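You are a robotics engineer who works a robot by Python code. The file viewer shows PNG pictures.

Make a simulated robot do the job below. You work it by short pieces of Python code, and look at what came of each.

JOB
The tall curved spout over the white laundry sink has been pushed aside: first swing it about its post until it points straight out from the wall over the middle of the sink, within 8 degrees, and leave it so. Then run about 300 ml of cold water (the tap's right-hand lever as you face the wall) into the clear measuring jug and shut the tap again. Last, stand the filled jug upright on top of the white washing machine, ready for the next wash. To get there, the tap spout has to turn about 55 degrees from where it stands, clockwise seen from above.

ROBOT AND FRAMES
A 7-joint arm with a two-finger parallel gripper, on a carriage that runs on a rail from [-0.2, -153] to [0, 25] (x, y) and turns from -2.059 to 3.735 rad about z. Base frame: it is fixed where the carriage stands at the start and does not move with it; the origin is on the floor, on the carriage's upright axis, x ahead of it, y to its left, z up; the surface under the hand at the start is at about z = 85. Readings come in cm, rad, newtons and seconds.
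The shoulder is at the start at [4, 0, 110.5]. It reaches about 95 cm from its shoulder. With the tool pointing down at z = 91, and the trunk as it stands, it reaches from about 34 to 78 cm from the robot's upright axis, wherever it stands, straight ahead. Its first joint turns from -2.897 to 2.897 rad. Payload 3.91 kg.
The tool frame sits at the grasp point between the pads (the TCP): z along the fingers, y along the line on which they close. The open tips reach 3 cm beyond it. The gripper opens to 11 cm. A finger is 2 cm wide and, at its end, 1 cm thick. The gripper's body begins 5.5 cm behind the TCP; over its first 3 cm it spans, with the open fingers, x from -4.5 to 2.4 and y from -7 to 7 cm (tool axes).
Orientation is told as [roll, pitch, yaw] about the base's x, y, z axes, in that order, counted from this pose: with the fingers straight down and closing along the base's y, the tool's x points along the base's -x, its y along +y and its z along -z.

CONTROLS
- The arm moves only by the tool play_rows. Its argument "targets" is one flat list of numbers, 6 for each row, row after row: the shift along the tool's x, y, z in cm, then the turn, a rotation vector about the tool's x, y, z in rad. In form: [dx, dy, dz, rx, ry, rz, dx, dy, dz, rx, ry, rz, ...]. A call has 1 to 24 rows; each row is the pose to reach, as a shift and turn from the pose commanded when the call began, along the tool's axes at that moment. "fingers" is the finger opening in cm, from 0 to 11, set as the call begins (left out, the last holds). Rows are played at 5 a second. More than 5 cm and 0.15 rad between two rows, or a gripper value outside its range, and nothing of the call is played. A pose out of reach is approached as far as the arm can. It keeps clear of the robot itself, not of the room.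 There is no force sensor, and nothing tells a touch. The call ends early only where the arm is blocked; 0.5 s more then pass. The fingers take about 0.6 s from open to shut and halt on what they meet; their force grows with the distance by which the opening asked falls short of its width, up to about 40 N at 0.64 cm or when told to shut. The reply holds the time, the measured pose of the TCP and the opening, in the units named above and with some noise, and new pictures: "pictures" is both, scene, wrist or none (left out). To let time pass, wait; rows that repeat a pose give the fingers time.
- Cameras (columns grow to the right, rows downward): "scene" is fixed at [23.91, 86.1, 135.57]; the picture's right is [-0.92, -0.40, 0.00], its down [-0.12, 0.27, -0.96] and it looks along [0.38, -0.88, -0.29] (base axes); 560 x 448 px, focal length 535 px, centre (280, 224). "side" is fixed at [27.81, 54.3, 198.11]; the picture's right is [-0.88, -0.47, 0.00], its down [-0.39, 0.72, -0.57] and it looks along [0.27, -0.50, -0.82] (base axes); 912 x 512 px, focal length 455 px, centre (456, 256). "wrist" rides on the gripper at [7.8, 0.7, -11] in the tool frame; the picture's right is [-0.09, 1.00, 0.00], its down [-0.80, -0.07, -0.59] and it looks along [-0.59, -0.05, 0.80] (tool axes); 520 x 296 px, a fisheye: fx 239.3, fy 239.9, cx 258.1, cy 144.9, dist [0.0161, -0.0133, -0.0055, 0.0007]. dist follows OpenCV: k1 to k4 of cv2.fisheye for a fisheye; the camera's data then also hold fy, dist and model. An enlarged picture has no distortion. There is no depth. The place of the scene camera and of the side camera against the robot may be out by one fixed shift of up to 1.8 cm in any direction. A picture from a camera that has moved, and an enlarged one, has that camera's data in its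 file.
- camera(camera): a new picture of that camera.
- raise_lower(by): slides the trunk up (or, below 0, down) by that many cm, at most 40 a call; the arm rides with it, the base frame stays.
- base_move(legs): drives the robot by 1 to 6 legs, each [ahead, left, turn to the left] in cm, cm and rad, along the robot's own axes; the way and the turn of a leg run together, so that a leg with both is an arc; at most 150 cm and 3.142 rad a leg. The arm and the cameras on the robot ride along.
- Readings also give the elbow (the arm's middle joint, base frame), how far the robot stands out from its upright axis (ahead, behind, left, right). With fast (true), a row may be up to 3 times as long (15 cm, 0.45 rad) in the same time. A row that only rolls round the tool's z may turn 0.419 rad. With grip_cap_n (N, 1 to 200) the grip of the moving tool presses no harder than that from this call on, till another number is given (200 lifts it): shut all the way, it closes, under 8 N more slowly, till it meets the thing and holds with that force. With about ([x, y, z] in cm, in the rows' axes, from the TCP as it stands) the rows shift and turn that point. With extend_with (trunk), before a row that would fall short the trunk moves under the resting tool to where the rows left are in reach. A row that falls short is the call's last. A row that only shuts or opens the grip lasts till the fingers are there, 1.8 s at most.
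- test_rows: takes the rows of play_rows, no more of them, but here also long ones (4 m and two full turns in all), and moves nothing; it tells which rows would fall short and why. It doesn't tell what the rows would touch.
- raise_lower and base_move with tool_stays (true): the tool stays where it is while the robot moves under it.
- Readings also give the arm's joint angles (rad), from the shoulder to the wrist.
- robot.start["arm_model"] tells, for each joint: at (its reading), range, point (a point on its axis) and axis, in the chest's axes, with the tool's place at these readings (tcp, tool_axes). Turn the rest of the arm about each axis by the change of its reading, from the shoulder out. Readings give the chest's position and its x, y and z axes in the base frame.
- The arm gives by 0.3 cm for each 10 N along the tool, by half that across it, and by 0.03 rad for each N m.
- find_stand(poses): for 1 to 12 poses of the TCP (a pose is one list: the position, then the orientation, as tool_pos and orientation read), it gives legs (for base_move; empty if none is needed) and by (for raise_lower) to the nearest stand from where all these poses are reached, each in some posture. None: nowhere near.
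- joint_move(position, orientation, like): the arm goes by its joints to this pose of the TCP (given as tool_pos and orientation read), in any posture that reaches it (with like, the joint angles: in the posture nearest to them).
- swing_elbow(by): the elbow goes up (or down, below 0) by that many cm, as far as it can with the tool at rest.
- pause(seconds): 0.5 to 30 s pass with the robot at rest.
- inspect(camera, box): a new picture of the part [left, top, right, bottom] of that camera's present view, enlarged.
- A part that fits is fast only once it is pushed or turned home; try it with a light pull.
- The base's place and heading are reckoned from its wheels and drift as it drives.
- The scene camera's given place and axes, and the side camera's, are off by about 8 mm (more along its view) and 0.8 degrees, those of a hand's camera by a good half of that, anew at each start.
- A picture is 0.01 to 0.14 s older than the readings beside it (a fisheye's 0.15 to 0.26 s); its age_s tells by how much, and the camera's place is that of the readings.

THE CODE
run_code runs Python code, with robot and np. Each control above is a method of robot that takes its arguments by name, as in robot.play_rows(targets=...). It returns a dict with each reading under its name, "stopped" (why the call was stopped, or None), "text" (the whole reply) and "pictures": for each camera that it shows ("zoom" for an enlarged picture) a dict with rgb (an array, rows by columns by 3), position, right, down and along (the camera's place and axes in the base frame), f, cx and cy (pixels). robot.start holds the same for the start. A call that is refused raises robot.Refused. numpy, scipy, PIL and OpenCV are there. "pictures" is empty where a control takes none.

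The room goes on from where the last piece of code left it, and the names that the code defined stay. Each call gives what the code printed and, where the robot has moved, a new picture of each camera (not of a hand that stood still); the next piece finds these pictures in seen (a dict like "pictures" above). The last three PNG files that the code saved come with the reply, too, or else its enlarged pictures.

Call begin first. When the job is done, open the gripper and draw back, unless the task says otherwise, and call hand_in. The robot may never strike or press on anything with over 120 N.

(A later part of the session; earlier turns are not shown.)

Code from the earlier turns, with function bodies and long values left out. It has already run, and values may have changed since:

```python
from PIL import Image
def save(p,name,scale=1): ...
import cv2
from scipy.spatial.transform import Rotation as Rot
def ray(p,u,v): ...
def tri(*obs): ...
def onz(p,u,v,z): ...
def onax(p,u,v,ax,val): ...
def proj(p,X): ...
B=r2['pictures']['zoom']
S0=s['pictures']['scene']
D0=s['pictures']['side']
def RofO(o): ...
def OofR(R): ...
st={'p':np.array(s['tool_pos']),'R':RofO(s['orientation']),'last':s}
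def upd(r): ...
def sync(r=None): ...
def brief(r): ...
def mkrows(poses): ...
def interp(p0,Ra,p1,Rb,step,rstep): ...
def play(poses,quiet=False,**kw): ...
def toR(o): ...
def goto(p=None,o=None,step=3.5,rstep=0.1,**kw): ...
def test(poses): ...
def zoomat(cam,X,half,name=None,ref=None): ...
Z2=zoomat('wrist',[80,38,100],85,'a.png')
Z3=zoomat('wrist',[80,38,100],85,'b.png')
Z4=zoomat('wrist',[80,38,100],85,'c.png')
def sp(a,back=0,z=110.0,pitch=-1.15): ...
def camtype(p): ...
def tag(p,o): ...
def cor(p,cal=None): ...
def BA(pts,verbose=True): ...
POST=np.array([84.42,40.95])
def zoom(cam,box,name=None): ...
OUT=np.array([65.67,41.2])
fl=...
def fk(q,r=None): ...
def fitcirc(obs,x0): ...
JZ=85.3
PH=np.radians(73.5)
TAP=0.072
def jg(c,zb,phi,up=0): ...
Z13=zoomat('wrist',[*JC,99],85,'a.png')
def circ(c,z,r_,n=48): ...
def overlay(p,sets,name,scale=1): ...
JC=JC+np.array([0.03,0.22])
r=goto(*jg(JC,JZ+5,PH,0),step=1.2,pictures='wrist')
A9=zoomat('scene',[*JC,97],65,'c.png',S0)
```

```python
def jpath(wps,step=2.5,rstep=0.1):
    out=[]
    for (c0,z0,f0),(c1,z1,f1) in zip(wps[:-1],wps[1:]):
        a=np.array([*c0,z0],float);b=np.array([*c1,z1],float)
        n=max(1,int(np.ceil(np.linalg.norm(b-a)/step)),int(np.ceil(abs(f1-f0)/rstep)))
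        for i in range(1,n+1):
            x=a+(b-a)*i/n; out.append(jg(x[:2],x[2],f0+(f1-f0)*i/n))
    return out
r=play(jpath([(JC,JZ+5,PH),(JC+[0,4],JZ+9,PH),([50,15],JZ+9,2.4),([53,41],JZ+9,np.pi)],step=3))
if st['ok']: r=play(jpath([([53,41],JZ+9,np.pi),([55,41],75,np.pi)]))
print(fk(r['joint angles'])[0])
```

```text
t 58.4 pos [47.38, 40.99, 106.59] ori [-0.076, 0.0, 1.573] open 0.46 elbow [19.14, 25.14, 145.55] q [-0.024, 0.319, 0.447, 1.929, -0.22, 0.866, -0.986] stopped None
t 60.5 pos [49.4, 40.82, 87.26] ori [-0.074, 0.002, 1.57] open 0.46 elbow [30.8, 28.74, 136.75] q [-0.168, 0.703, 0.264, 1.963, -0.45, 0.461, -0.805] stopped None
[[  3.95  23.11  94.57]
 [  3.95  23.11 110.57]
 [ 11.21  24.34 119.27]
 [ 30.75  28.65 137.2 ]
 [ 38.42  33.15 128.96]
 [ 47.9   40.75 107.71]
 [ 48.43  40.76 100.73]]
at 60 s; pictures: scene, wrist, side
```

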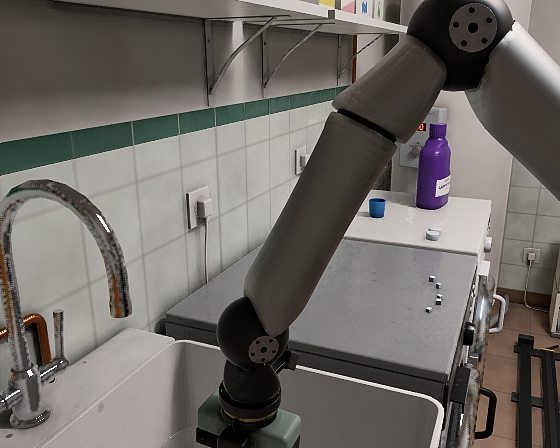

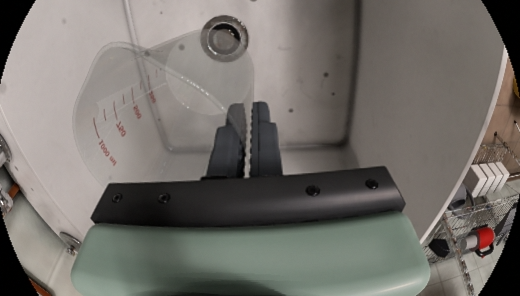

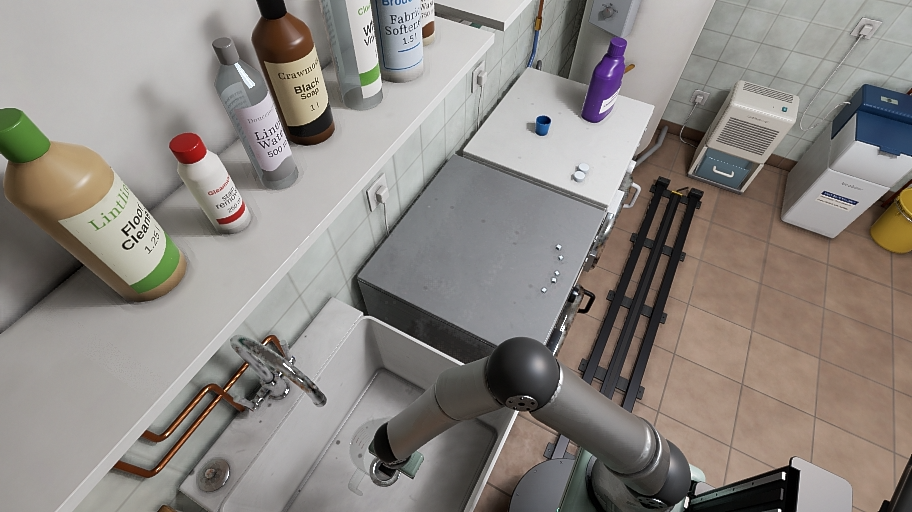

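```python
SC=np.array([67.0,41.2])
r=play(jpath([([55,41],75,np.pi),([61,41],64,np.pi),(SC,58,np.pi),(SC,56.1,np.pi)],step=1.6),pictures='wrist')
ZG2=zoom('wrist',[60,10,280,200])
overlay(ZG2,[circ(SC,56.1,4.8),circ([57.49,41.05],54.05,4.3),np.array([[66.34,41.51,54.09],[74.33,41.63,54.19],[69.18,33.94,54.2]])],'a.png',1.5)
zoomat('side',[64,41,62],45,'b.png',D0);
```

```text
t 64.2 pos [61.52, 41.24, 68.43] ori [-0.072, 0.002, 1.57] open 0.47 elbow [40.92, 29.9, 117.64] q [-0.166, 1.29, 0.225, 1.344, -0.506, 0.494, -0.904] stopped None
at 64 s; pictures: scene, wrist, side, a.png, b.png
```

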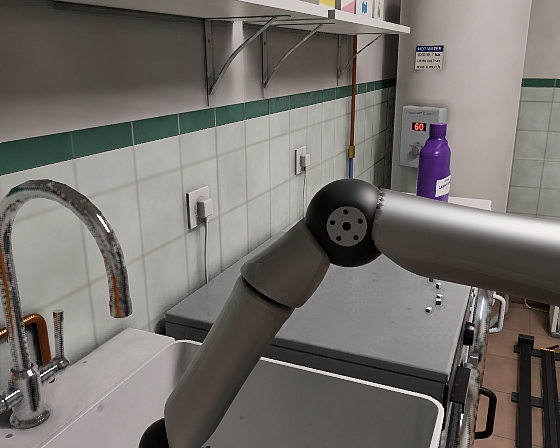

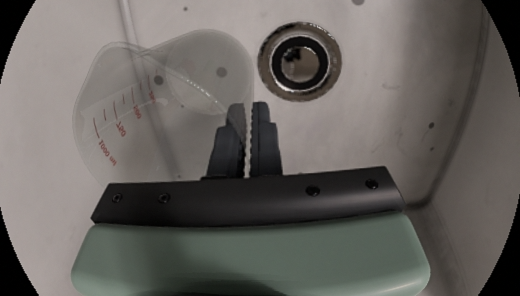

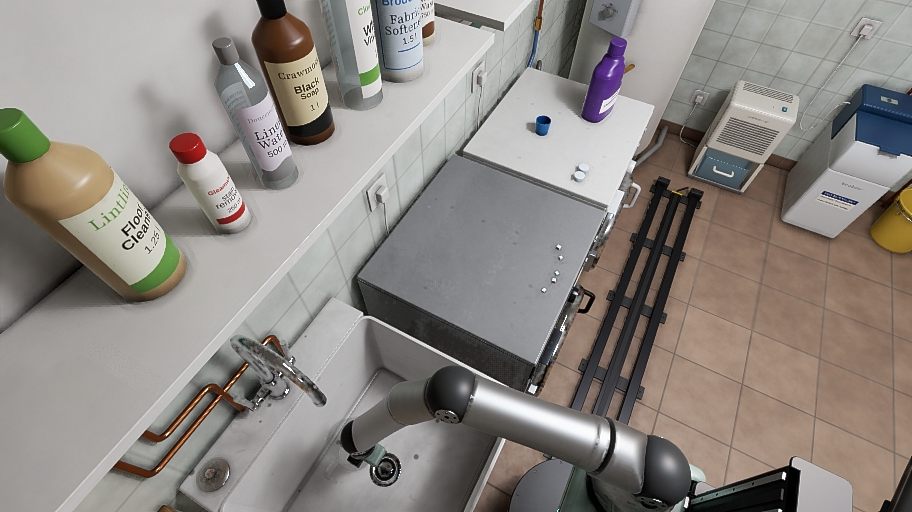

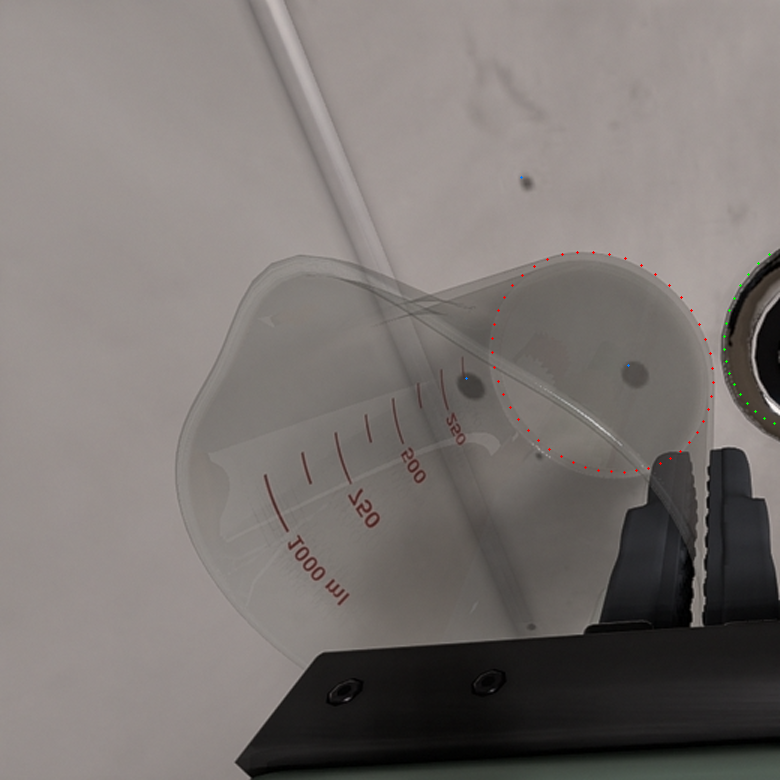

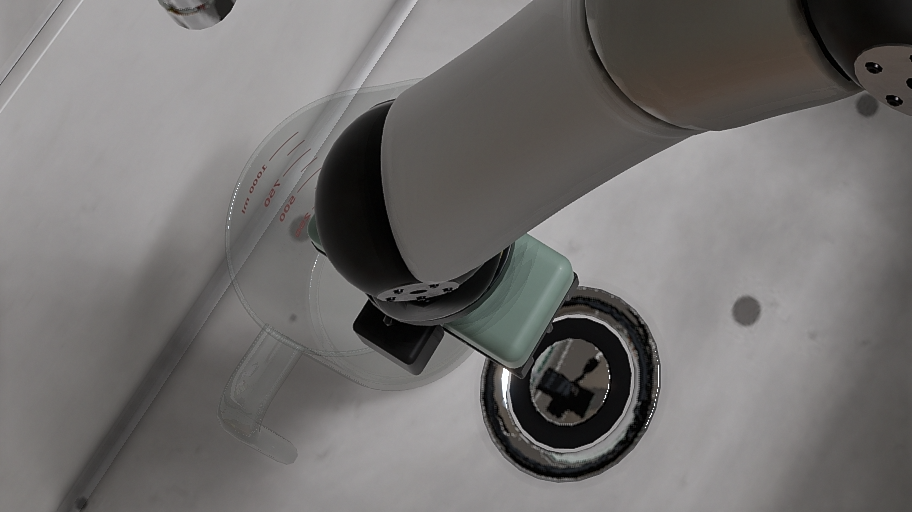

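```python
for k,uv in (('f1',(635/1.5,374/1.5)),('f2',(471/1.5,386/1.5)),('f6',(526.5/1.5,183/1.5))):
    print(k,*tri(*[(cor(p),u,v) for p,u,v in fl[k]+[(ZG2,*uv)]]))
ims=[]
for zb in (55.2,54.8,54.5,54.25):
    r=goto(*jg(SC,zb,np.pi),step=0.5,quiet=True); r=goto(quiet=True)
    print(zb,np.array(r['tool_pos'])-st['p'],r['orientation'])
    ims.append(zoom('wrist',[150,15,270,135])['rgb'])
save(np.vstack([np.hstack(ims[:2]),np.hstack(ims[2:])]),'a.png')
```

```text
f1 [65.96 41.56 54.94] [0.16, 0.19, 0.13]
f2 [73.94 41.68 54.84] [0.14, 0.17, 0.14]
f6 [68.97 34.03 54.57] [0.11, 0.11, 0.12]
55.2 [0.   0.03 0.14] [-0.074, 0.002, 1.57]
54.8 [0.03 0.04 0.54] [-0.072, 0.002, 1.57]
54.5 [0.05 0.04 0.84] [-0.072, 0.002, 1.57]
!!! off t: 67.2
tool_pos: [61.49, 41.24, 67.54]
orientation: [-0.071, 0.002, 1.571]
opening: 0.46
joint angles: [-0.168, 1.314, 0.227, 1.318, -0.508, 0.499, -0.908]
elbow: [41.28, 30.24, 116.64]
joints allow a turn about the tool's z of: [4.887, -2.443]
trunk travel left (down, up): [-55.0, 4.0]
robot x, y, heading: [0.29, 23.06, 0.004]
stands out: [66.7, 20.9, 24.2, 197.2]
chest position: [-0.1, 23.08, 110.53]
chest axes: [[1.0, 0.0, 0.0014], [0.0, 1.0, 0.0005], [-0.0014, -0.0005, 1.0]]
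54.25 [-0.03 -0.11  0.04] [-0.071, 0.002, 1.571]
at 68 s; pictures: scene, wrist, side, a.png
```

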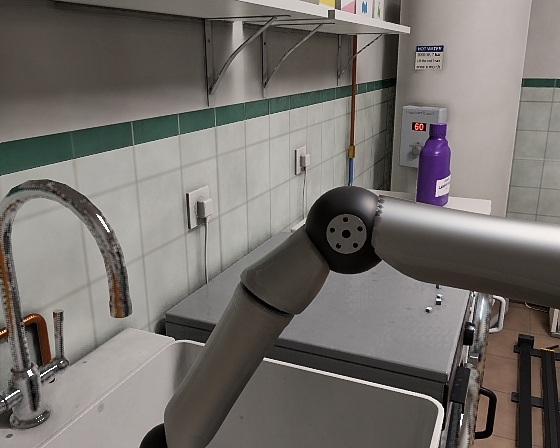

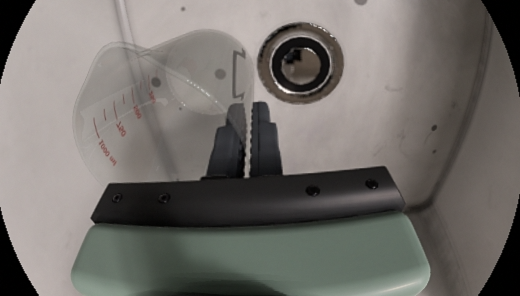

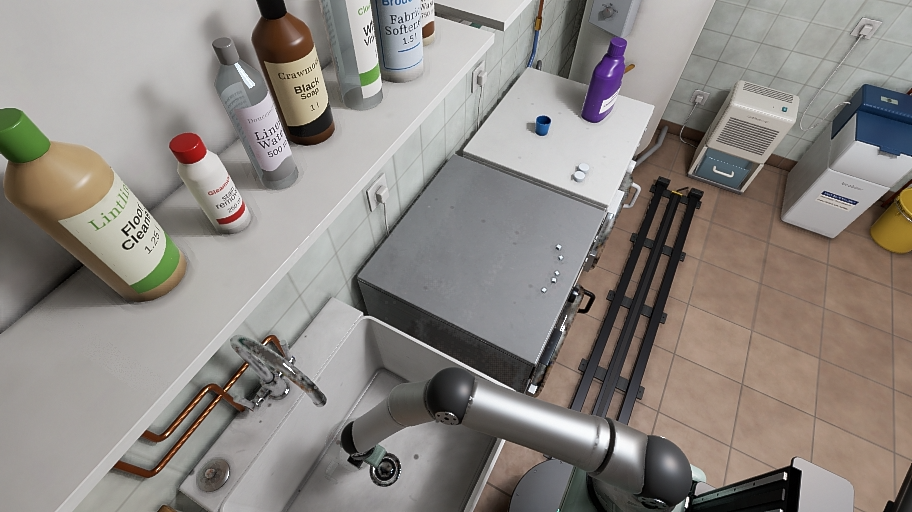

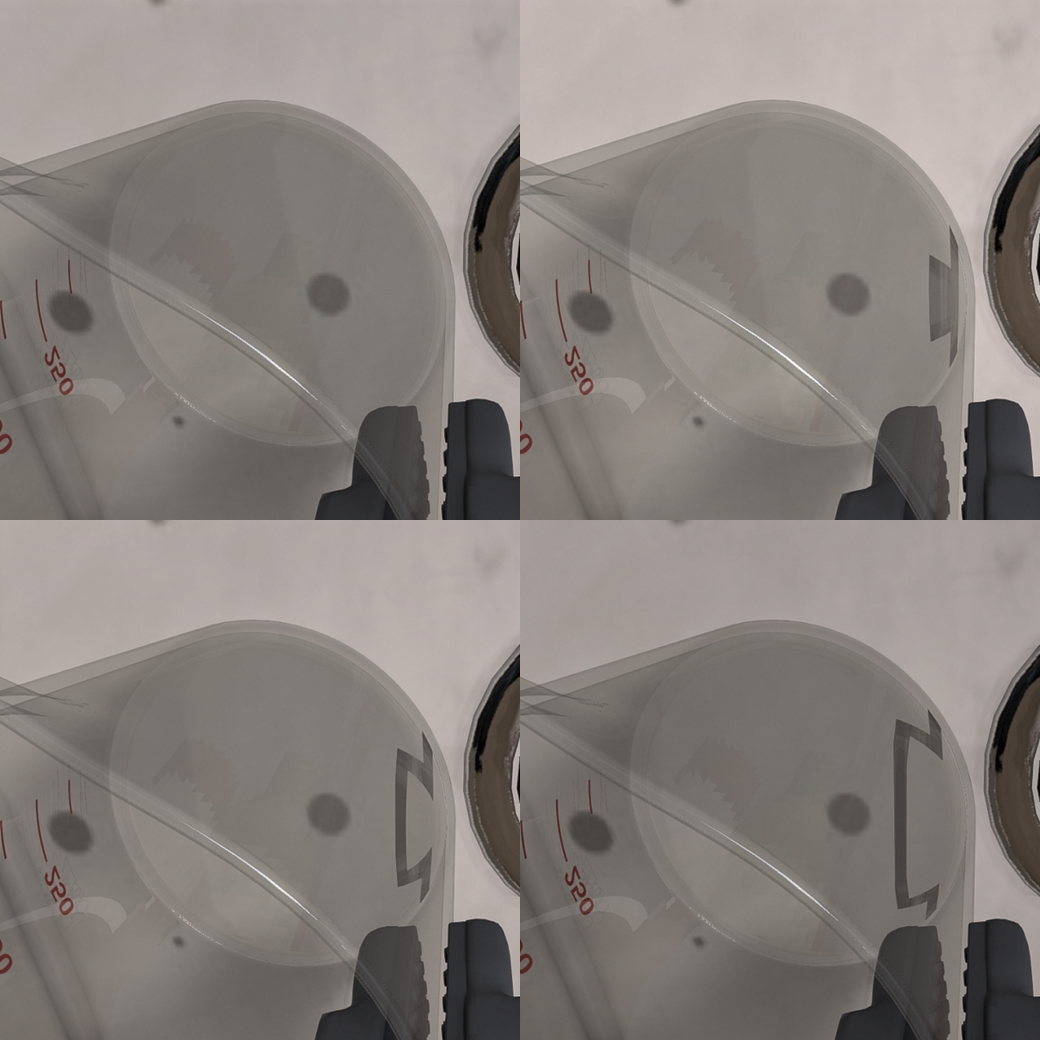

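```python
st['p'],st['R']=jg(SC,54.25,np.pi)
r=goto(*jg(SC,55.25,np.pi),step=0.5); print(np.array(r['tool_pos'])-st['p'])
if st['ok'] and abs(r['tool_pos'][2]-67.5)<0.2:
    goto(fingers=1.2); goto(fingers=3.6); r=goto()
    ZG3=zoom('wrist',[60,10,280,200],'a.png')
```

```text
t 68.1 pos [61.44, 41.13, 67.58] ori [-0.074, 0.001, 1.572] open 0.46 elbow [41.14, 30.24, 116.7] q [-0.168, 1.309, 0.225, 1.328, -0.508, 0.492, -0.906] stopped None
[ 0.01 -0.07  0.13]
t 68.7 pos [61.52, 41.08, 67.45] ori [-0.074, 0.001, 1.572] open 1.16 elbow [41.08, 30.34, 116.98] q [-0.166, 1.311, 0.225, 1.325, -0.508, 0.492, -0.908] stopped None
t 69.3 pos [61.48, 41.16, 67.41] ori [-0.074, 0.001, 1.572] open 3.55 elbow [40.79, 30.15, 116.72] q [-0.168, 1.311, 0.223, 1.326, -0.508, 0.492, -0.906] stopped None
t 69.6 pos [61.49, 41.16, 67.41] ori [-0.074, 0.001, 1.572] open 3.55 elbow [40.92, 30.33, 116.79] q [-0.168, 1.311, 0.223, 1.326, -0.508, 0.492, -0.906] stopped None
at 70 s; pictures: scene, wrist, side, a.png
```

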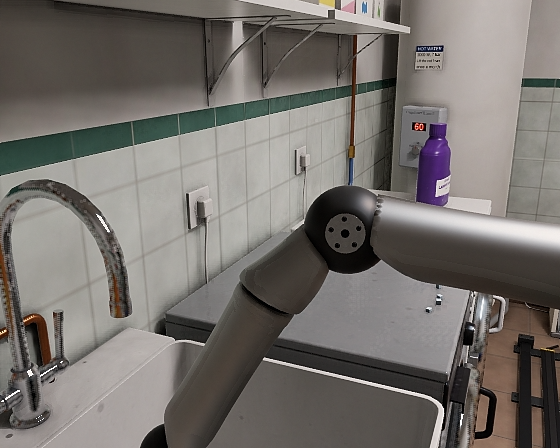

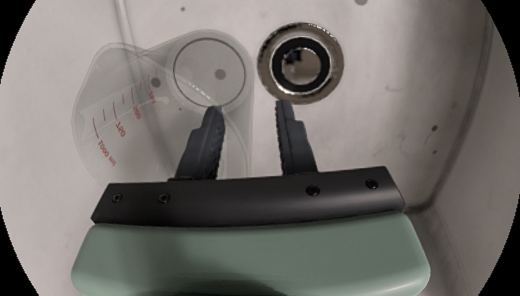

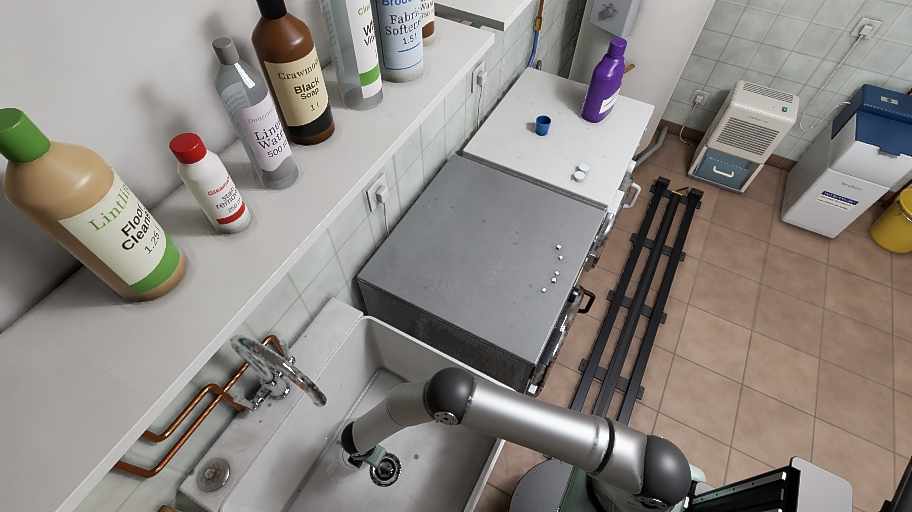

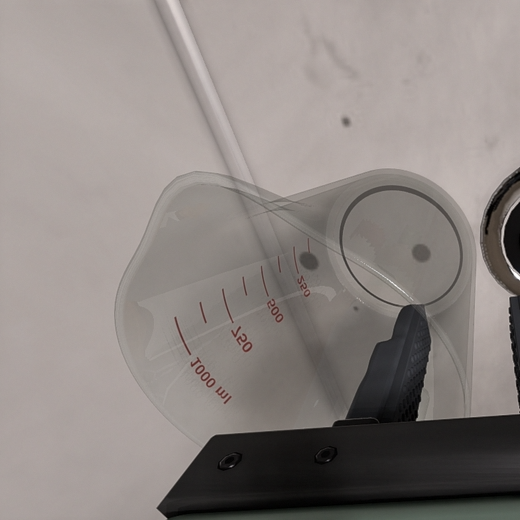

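```python
SZ=55.33
goto(*jg(SC,55.25,np.pi,7.5),step=1.5)
goto([52,41,78],None,step=2)
LOOK=(np.array([54,40.5,78.]),RofO([0,-0.3,0]))
test([([52,41,80],[0,-0.1,0.8]),LOOK])
goto([52,41,80],[0,-0.1,0.8],fingers=11,rstep=0.12); r=goto(*LOOK,rstep=0.12,pictures='wrist')
print(fk(r['joint angles'])[0])
L0=zoomat('wrist',[*SC,62],60,'a.png')
E0=zoomat('side',[*SC,62],30,'b.png',D0)
```

```text
t 71.2 pos [60.88, 41.05, 74.77] ori [-0.074, 0.001, 1.572] open 3.55 elbow [39.28, 29.08, 123.12] q [-0.147, 1.134, 0.25, 1.464, -0.49, 0.534, -0.904] stopped None
t 72.5 pos [51.87, 40.93, 78.16] ori [-0.077, 0.001, 1.571] open 3.55 elbow [35.73, 31.28, 130.0] q [-0.22, 0.934, 0.183, 1.829, -0.508, 0.356, -0.773] stopped None
every row is in reach
t 74.2 pos [52.16, 40.93, 79.99] ori [0.002, -0.097, 0.797] open 10.95 elbow [34.81, 30.74, 131.74] q [-0.23, 0.881, 0.131, 1.855, -0.171, 0.326, -0.326] stopped None
t 76.1 pos [53.91, 40.63, 78.05] ori [0.002, -0.299, -0.004] open 10.95 elbow [32.8, 38.37, 130.24] q [-0.51, 0.925, -0.162, 1.911, 0.208, 0.038, 0.227] stopped None
[[  3.96  23.14  94.63]
 [  3.96  23.14 110.63]
 [ 11.91  27.58 117.49]
 [ 32.7   38.52 130.52]
 [ 39.75  40.21 120.8 ]
 [ 47.84  40.47  97.69]
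 [ 49.9   40.48  91.  ]]
at 76 s; pictures: scene, wrist, side, a.png, b.png
```

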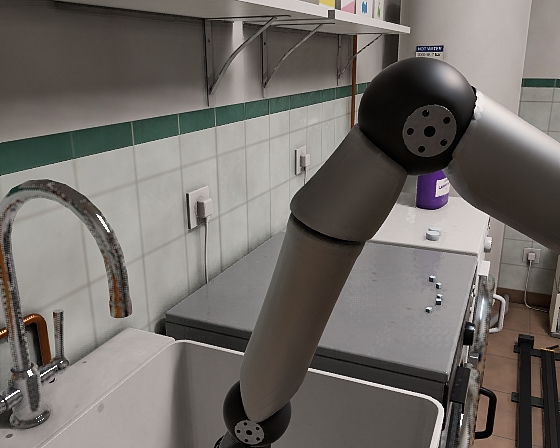

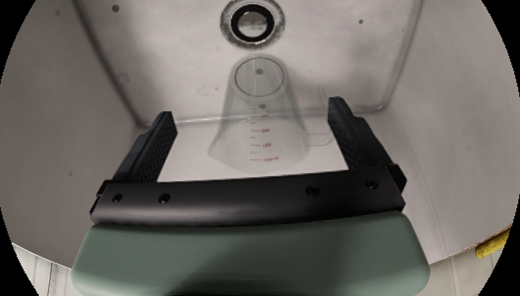

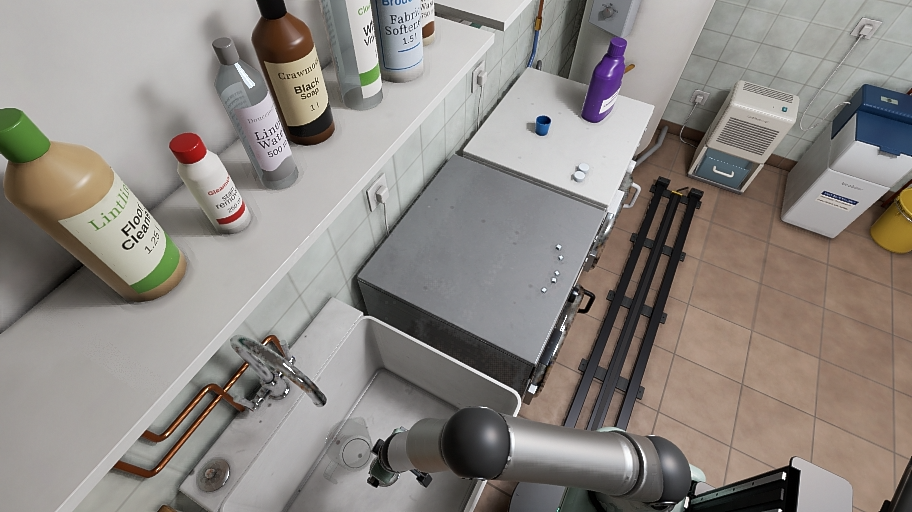

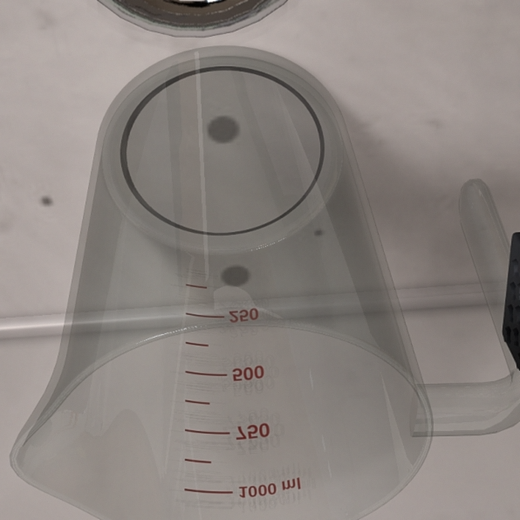

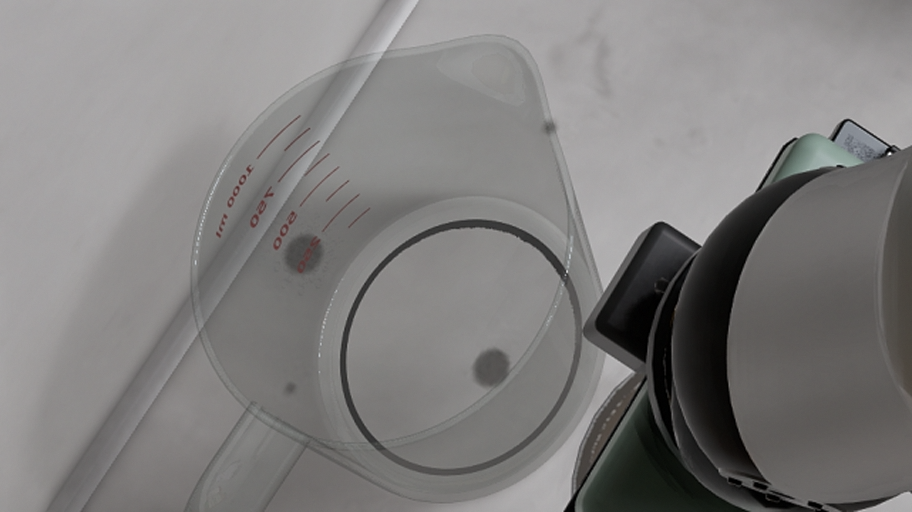

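```python
print('copper',*tri((cor(Z2),130,208),(cor(Z3),234,199),(cor(Z4),297,236),(cor(B),399,216)))
HUB=np.array([84.5,34.75,91.26]); LTOP=np.array([84.6,33.66,99.81])
def lev(th=0,back=0):
    R=RofO([0,-0.85,0.45]); u=(LTOP-HUB)/np.linalg.norm(LTOP-HUB)
    p=LTOP-1.8*u-back*R[:,2]
    Q=Rot.from_rotvec([0,-np.radians(th),0]).as_matrix()
    return HUB+Q@(p-HUB),Q@R
print(lev(0)[0],lev(30)[0])
test([([50,36,100],[0,-0.4,0.1]),([60,24,108],[0,-0.85,0.45]),lev(0,9),lev(0),lev(20),lev(45)])
goto([51,38,98],[0,-0.3,0],fingers=4)
goto([60,25,108],[0,-0.85,0.45])
r=goto(*lev(0,9),step=2.5,pictures='wrist')
print(fk(r['joint angles'])[0])
Z15=zoomat('wrist',[84.5,35,96],60)
overlay(Z15,[np.linspace(HUB,LTOP,6),np.array([[*POST,94.31]])],'a.png',1.5)
B15=zoomat('side',[82,34,98],40,'b.png',D0)
```

```text
copper [89.09 33.84 97.9 ] [0.33, 0.45, 0.17, 0.45]
[84.58 33.89 98.02] [81.19 33.89 97.16]
every row is in reach
t 77.8 pos [51.14, 37.96, 98.06] ori [0.002, -0.299, -0.004] open 3.96 elbow [20.35, 33.33, 143.63] q [-0.632, 0.431, -0.339, 2.075, 0.115, 0.375, 0.244] stopped None
t 80.1 pos [60.11, 25.11, 108.07] ori [-0.003, -0.846, 0.455] open 3.96 elbow [18.76, 8.05, 142.41] q [0.958, 0.52, 1.033, 2.08, 0.18, 0.033, -0.794] stopped None
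t 82.2 pos [78.45, 30.99, 104.06] ori [0.0, -0.846, 0.452] open 3.96 elbow [33.24, 16.46, 134.15] q [0.283, 0.819, 0.48, 1.421, 0.22, 0.204, -0.728] stopped None
[[  3.94  23.12  94.62]
 [  3.94  23.12 110.62]
 [ 11.93  20.79 118.41]
 [ 33.28  16.4  134.12]
 [ 44.8   18.25 130.84]
 [ 64.57  24.14 117.65]
 [ 69.27  26.42 112.99]]
at 82 s; pictures: scene, wrist, side, a.png, b.png
```

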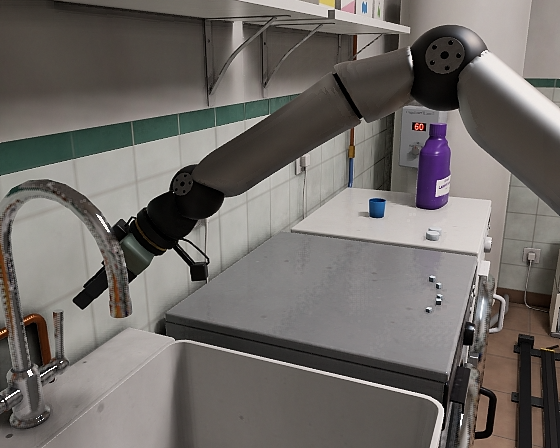

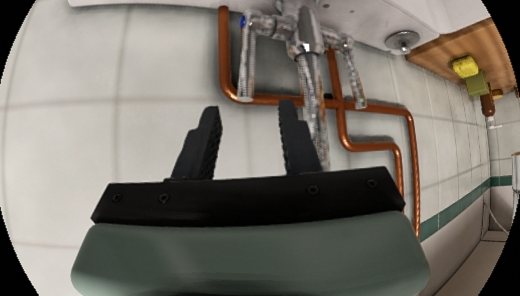

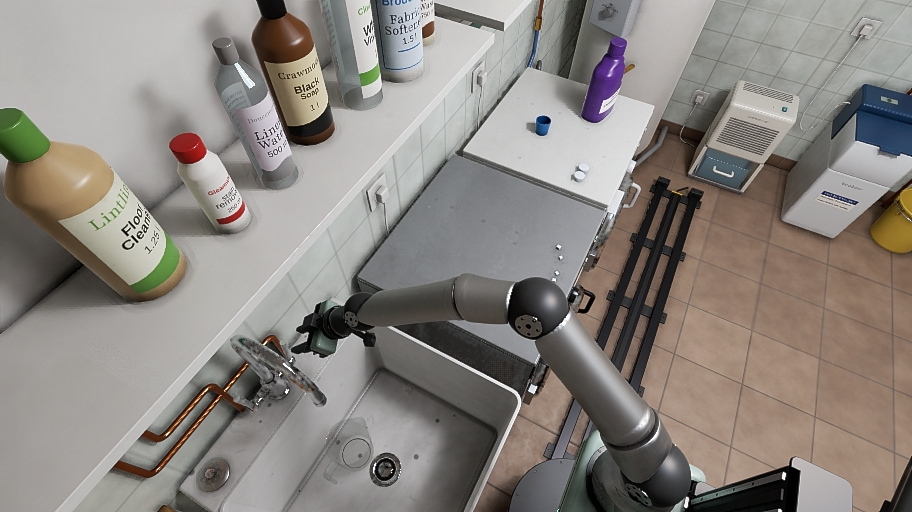

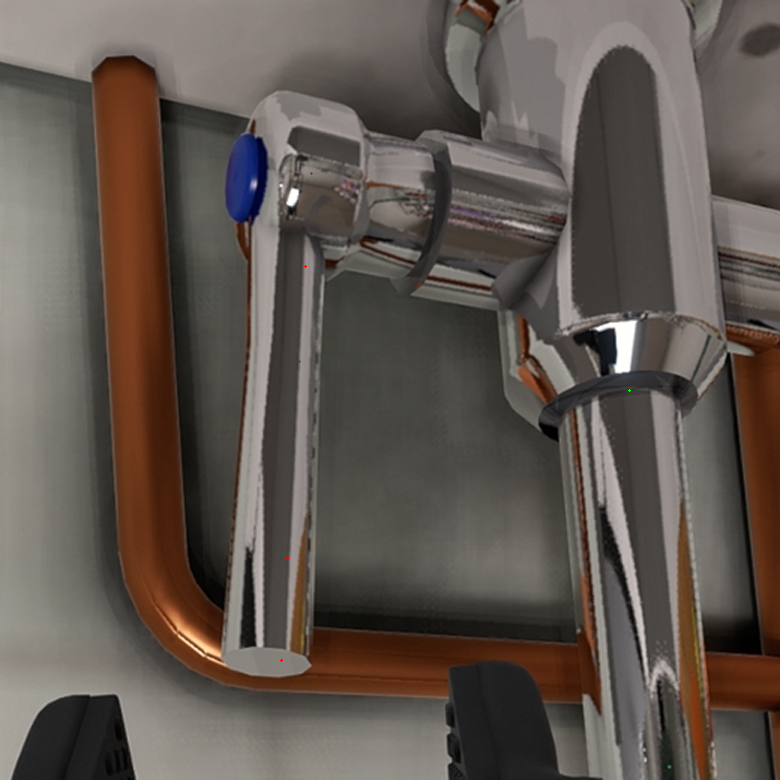

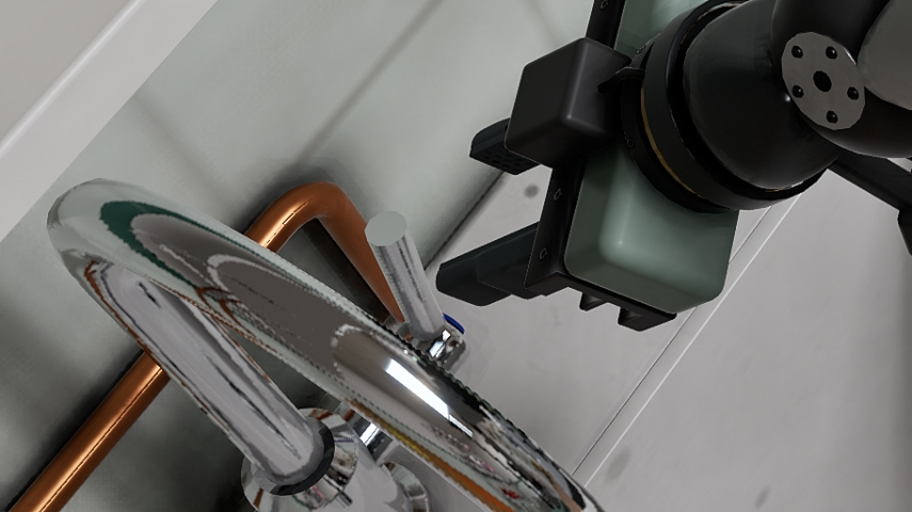

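```python
yt=st['R'][:,1]; LTOP=LTOP-0.22*yt; HUB=HUB-0.1*yt
BK=1.3
goto(*lev(0,4.5),step=1.5,fingers=3.0)
r=goto(*lev(0,BK),step=1.0); r=goto(pictures='wrist')
Z16=zoomat('wrist',LTOP-[0,0,2],60)
overlay(Z16,[np.linspace(HUB,LTOP,6)],'a.png',1.5)
zoomat('side',[82,34,98],40,'b.png',D0);zoomat('scene',[82,34,98],60,'c.png',S0);
```

```text
t 83.4 pos [81.75, 32.15, 100.94] ori [0.001, -0.852, 0.45] open 2.94 elbow [36.14, 17.62, 130.46] q [0.218, 0.935, 0.445, 1.278, 0.204, 0.213, -0.721] stopped None
t 84.7 pos [83.69, 33.37, 98.82] ori [-0.002, -0.854, 0.451] open 2.94 elbow [38.09, 19.09, 127.56] q [0.164, 1.019, 0.412, 1.161, 0.195, 0.236, -0.707] stopped None
t 84.9 pos [83.69, 33.37, 98.81] ori [-0.001, -0.854, 0.451] open 2.94 elbow [38.09, 19.09, 127.56] q [0.166, 1.019, 0.412, 1.161, 0.195, 0.236, -0.707] stopped None
at 85 s; pictures: scene, wrist, side, a.png, b.png, c.png
```

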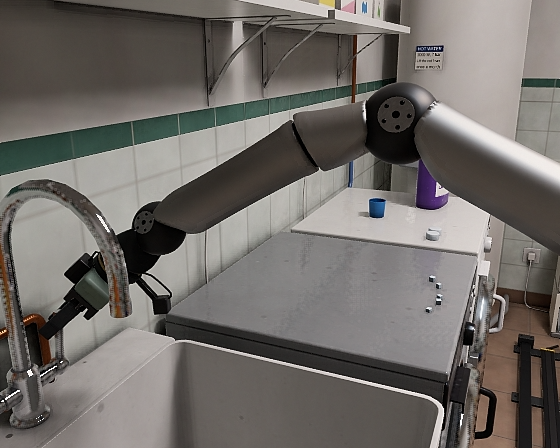

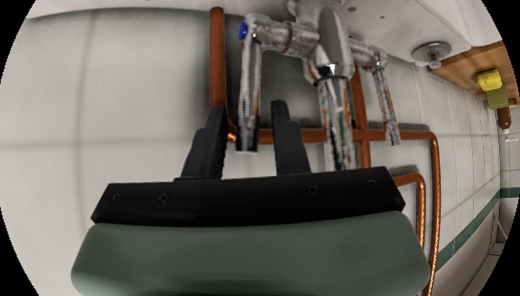

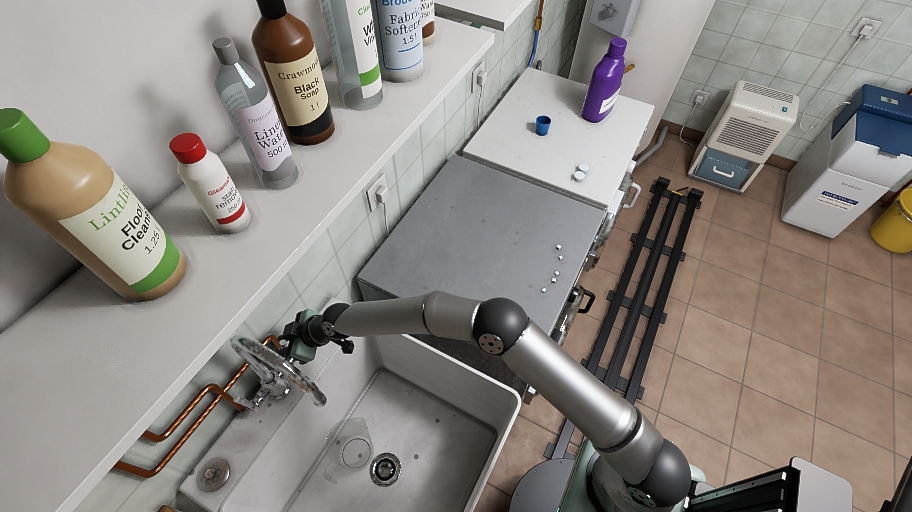

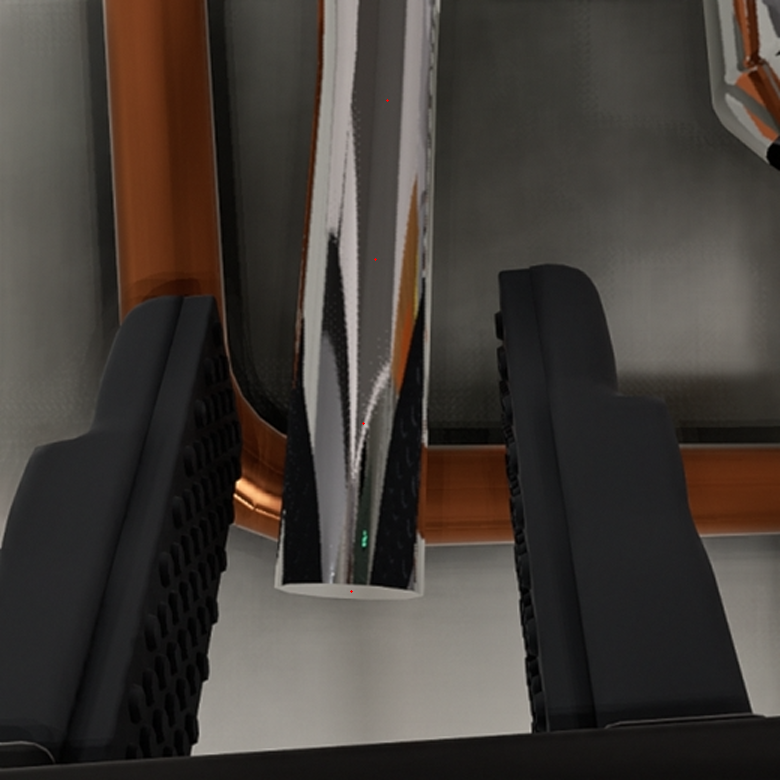

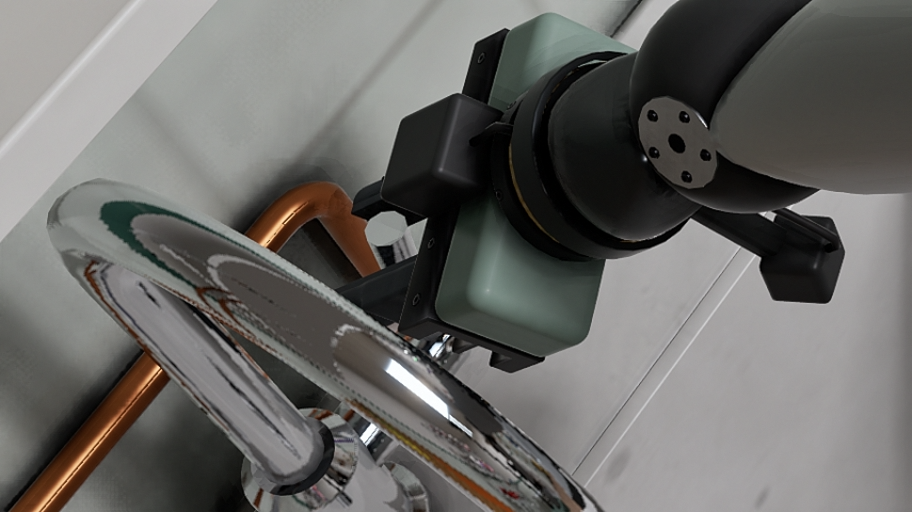

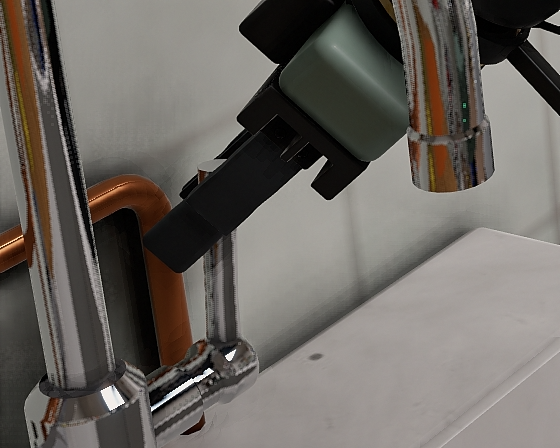

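```python
r=goto(fingers=0,grip_cap_n=22); r=goto(); print(np.array(r['tool_pos'])-st['p'])
E0=zoomat('side',[*SC,62],30,None,D0)
SB=[60,290,200,448]
F0=zoom('scene',SB)
def lturn(a,b,step=3.5,**kw):
    n=max(1,int(np.ceil(abs(b-a)/step)))
    r=upd(robot.play_rows(targets=mkrows([lev(a+(b-a)*i/n,BK) for i in range(1,n+1)]),**kw))
    st['p'],st['R']=lev(b,BK)
    d=np.array(r['tool_pos'])-st['p']
    print('t',r['t'],'ang',b,'err',d,'open',r['opening'],r['stopped'])
    if r['stopped']: print(r['text'])
    return r
r=lturn(0,10,pictures='wrist'); Wl=r['pictures']['wrist']
F1=zoom('scene',SB)
r=lturn(10,-1)
robot.pause(seconds=1)
F2=zoom('scene',SB)
E1=zoomat('side',[*SC,62],30,'b.png',D0)
save(np.hstack([F0['rgb'],F1['rgb'],F2['rgb']]),'a.png'); save(Wl,'c.png',2)
```

```text
t 85.9 pos [83.71, 33.32, 98.82] ori [0.014, -0.854, 0.439] open 1.52 elbow [37.85, 18.97, 127.53] q [0.171, 1.021, 0.421, 1.157, 0.199, 0.241, -0.709] stopped None
t 86.2 pos [83.91, 33.16, 98.71] ori [0.025, -0.854, 0.433] open 1.56 elbow [38.01, 18.7, 127.33] q [0.175, 1.023, 0.426, 1.155, 0.201, 0.244, -0.709] stopped None
[ 0.13 -0.13 -0.18]
t 87.3 ang 10 err [ 0.08 -0.1  -0.06] open 1.56 None
t 88.7 ang -1 err [-0.41 -0.01 -0.12] open 1.41 None
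at 90 s; pictures: scene, wrist, side, b.png, a.png, c.png
```

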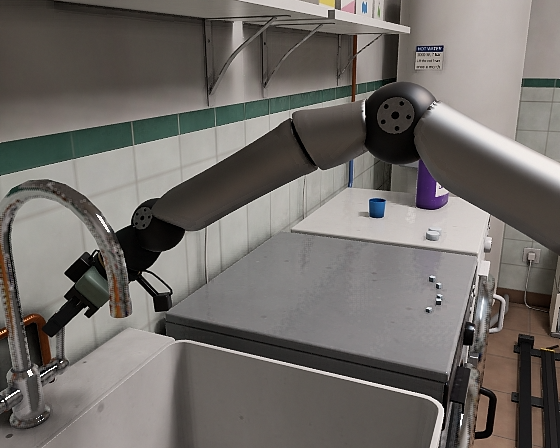

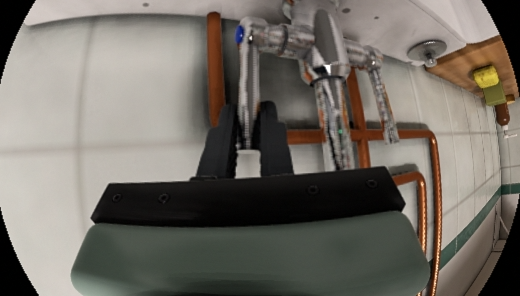

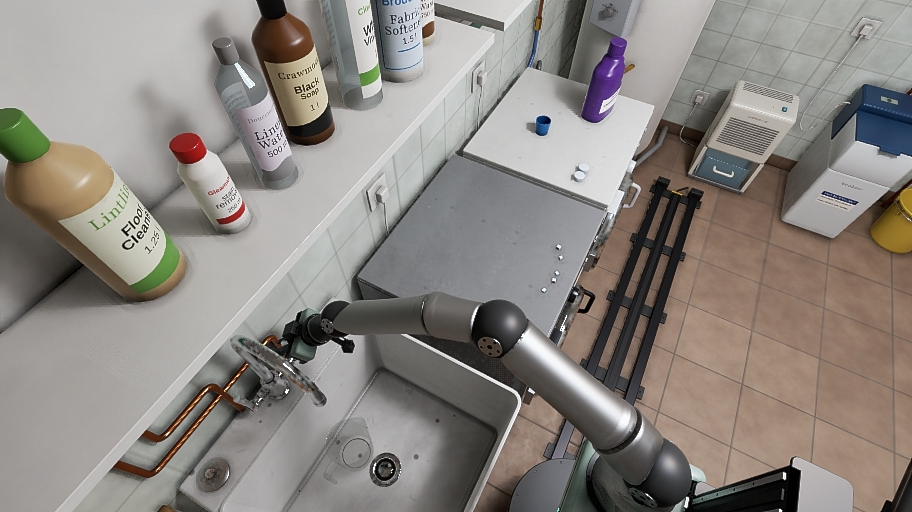

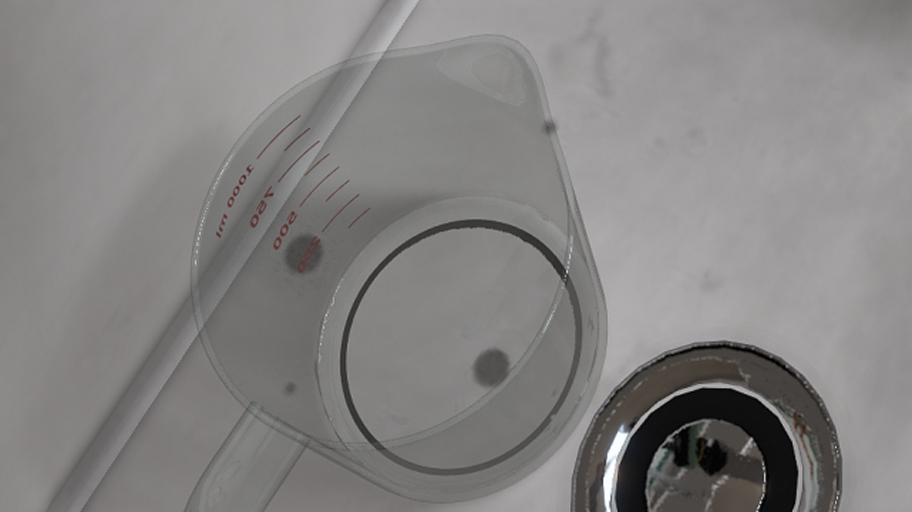

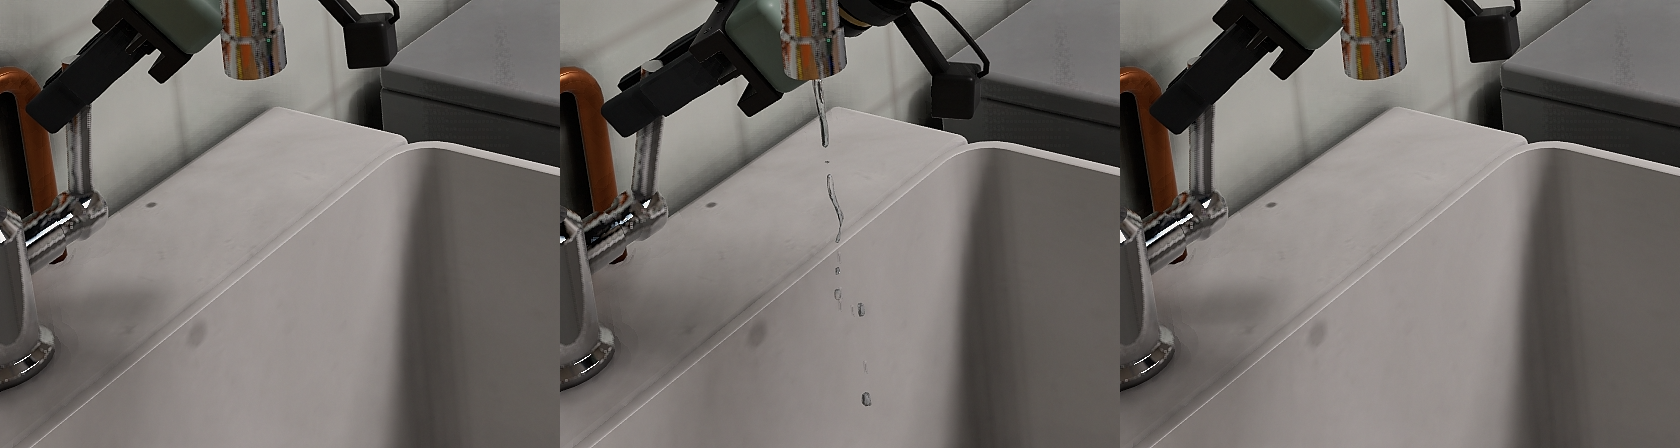

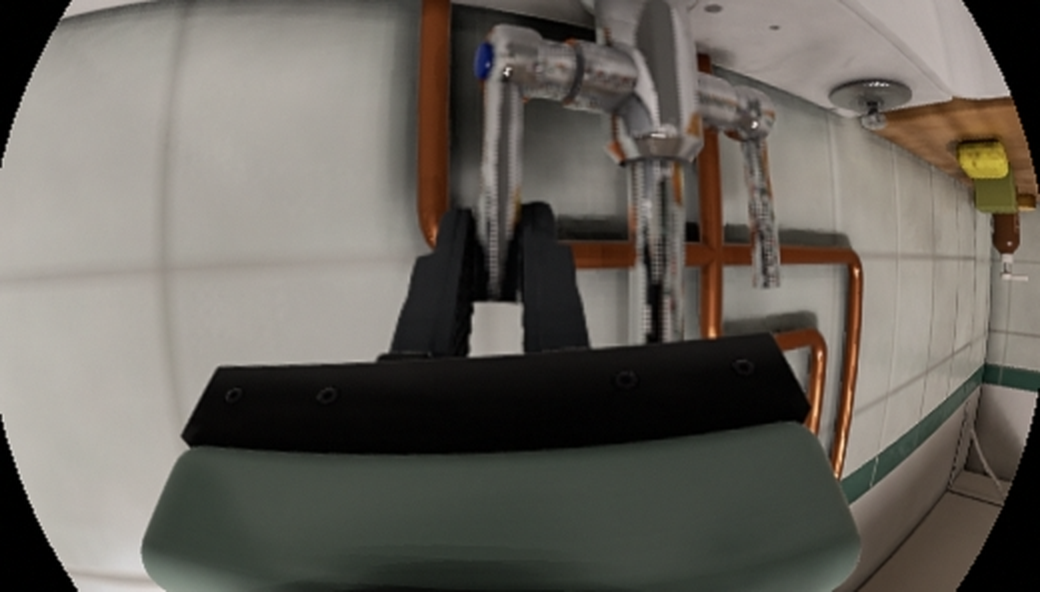

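```python
print(proj(cor(F1),[[*OUT,z] for z in (106.6,100,95,90,87)]))
r=lturn(-1,17,step=4.5); t0=r['t']
F1=zoom('scene',SB); E2=zoomat('side',[*SC,66],40,None,D0)
r=robot.pause(seconds=2.0); print(r['t'])
r=lturn(17,-0.5,step=4.5)
robot.pause(seconds=2)
E3=zoomat('side',[*SC,62],30,'b.png',D0)
overlay(F1,[np.array([[*OUT,z] for z in np.arange(106,80,-1.)])],'a.png',1.3); save(E2,'c.png')
```

```text
[[255.87  65.95]
 [270.19 203.85]
 [280.48 303.04]
 [290.34 398.02]
 [296.06 453.08]]
t 92.3 ang 17 err [ 0.02 -0.07 -0.05] open 1.49 None
94.7
t 96.0 ang -0.5 err [-0.33  0.03  0.05] open 1.42 None
at 98 s; pictures: scene, wrist, side, b.png, a.png, c.png
```

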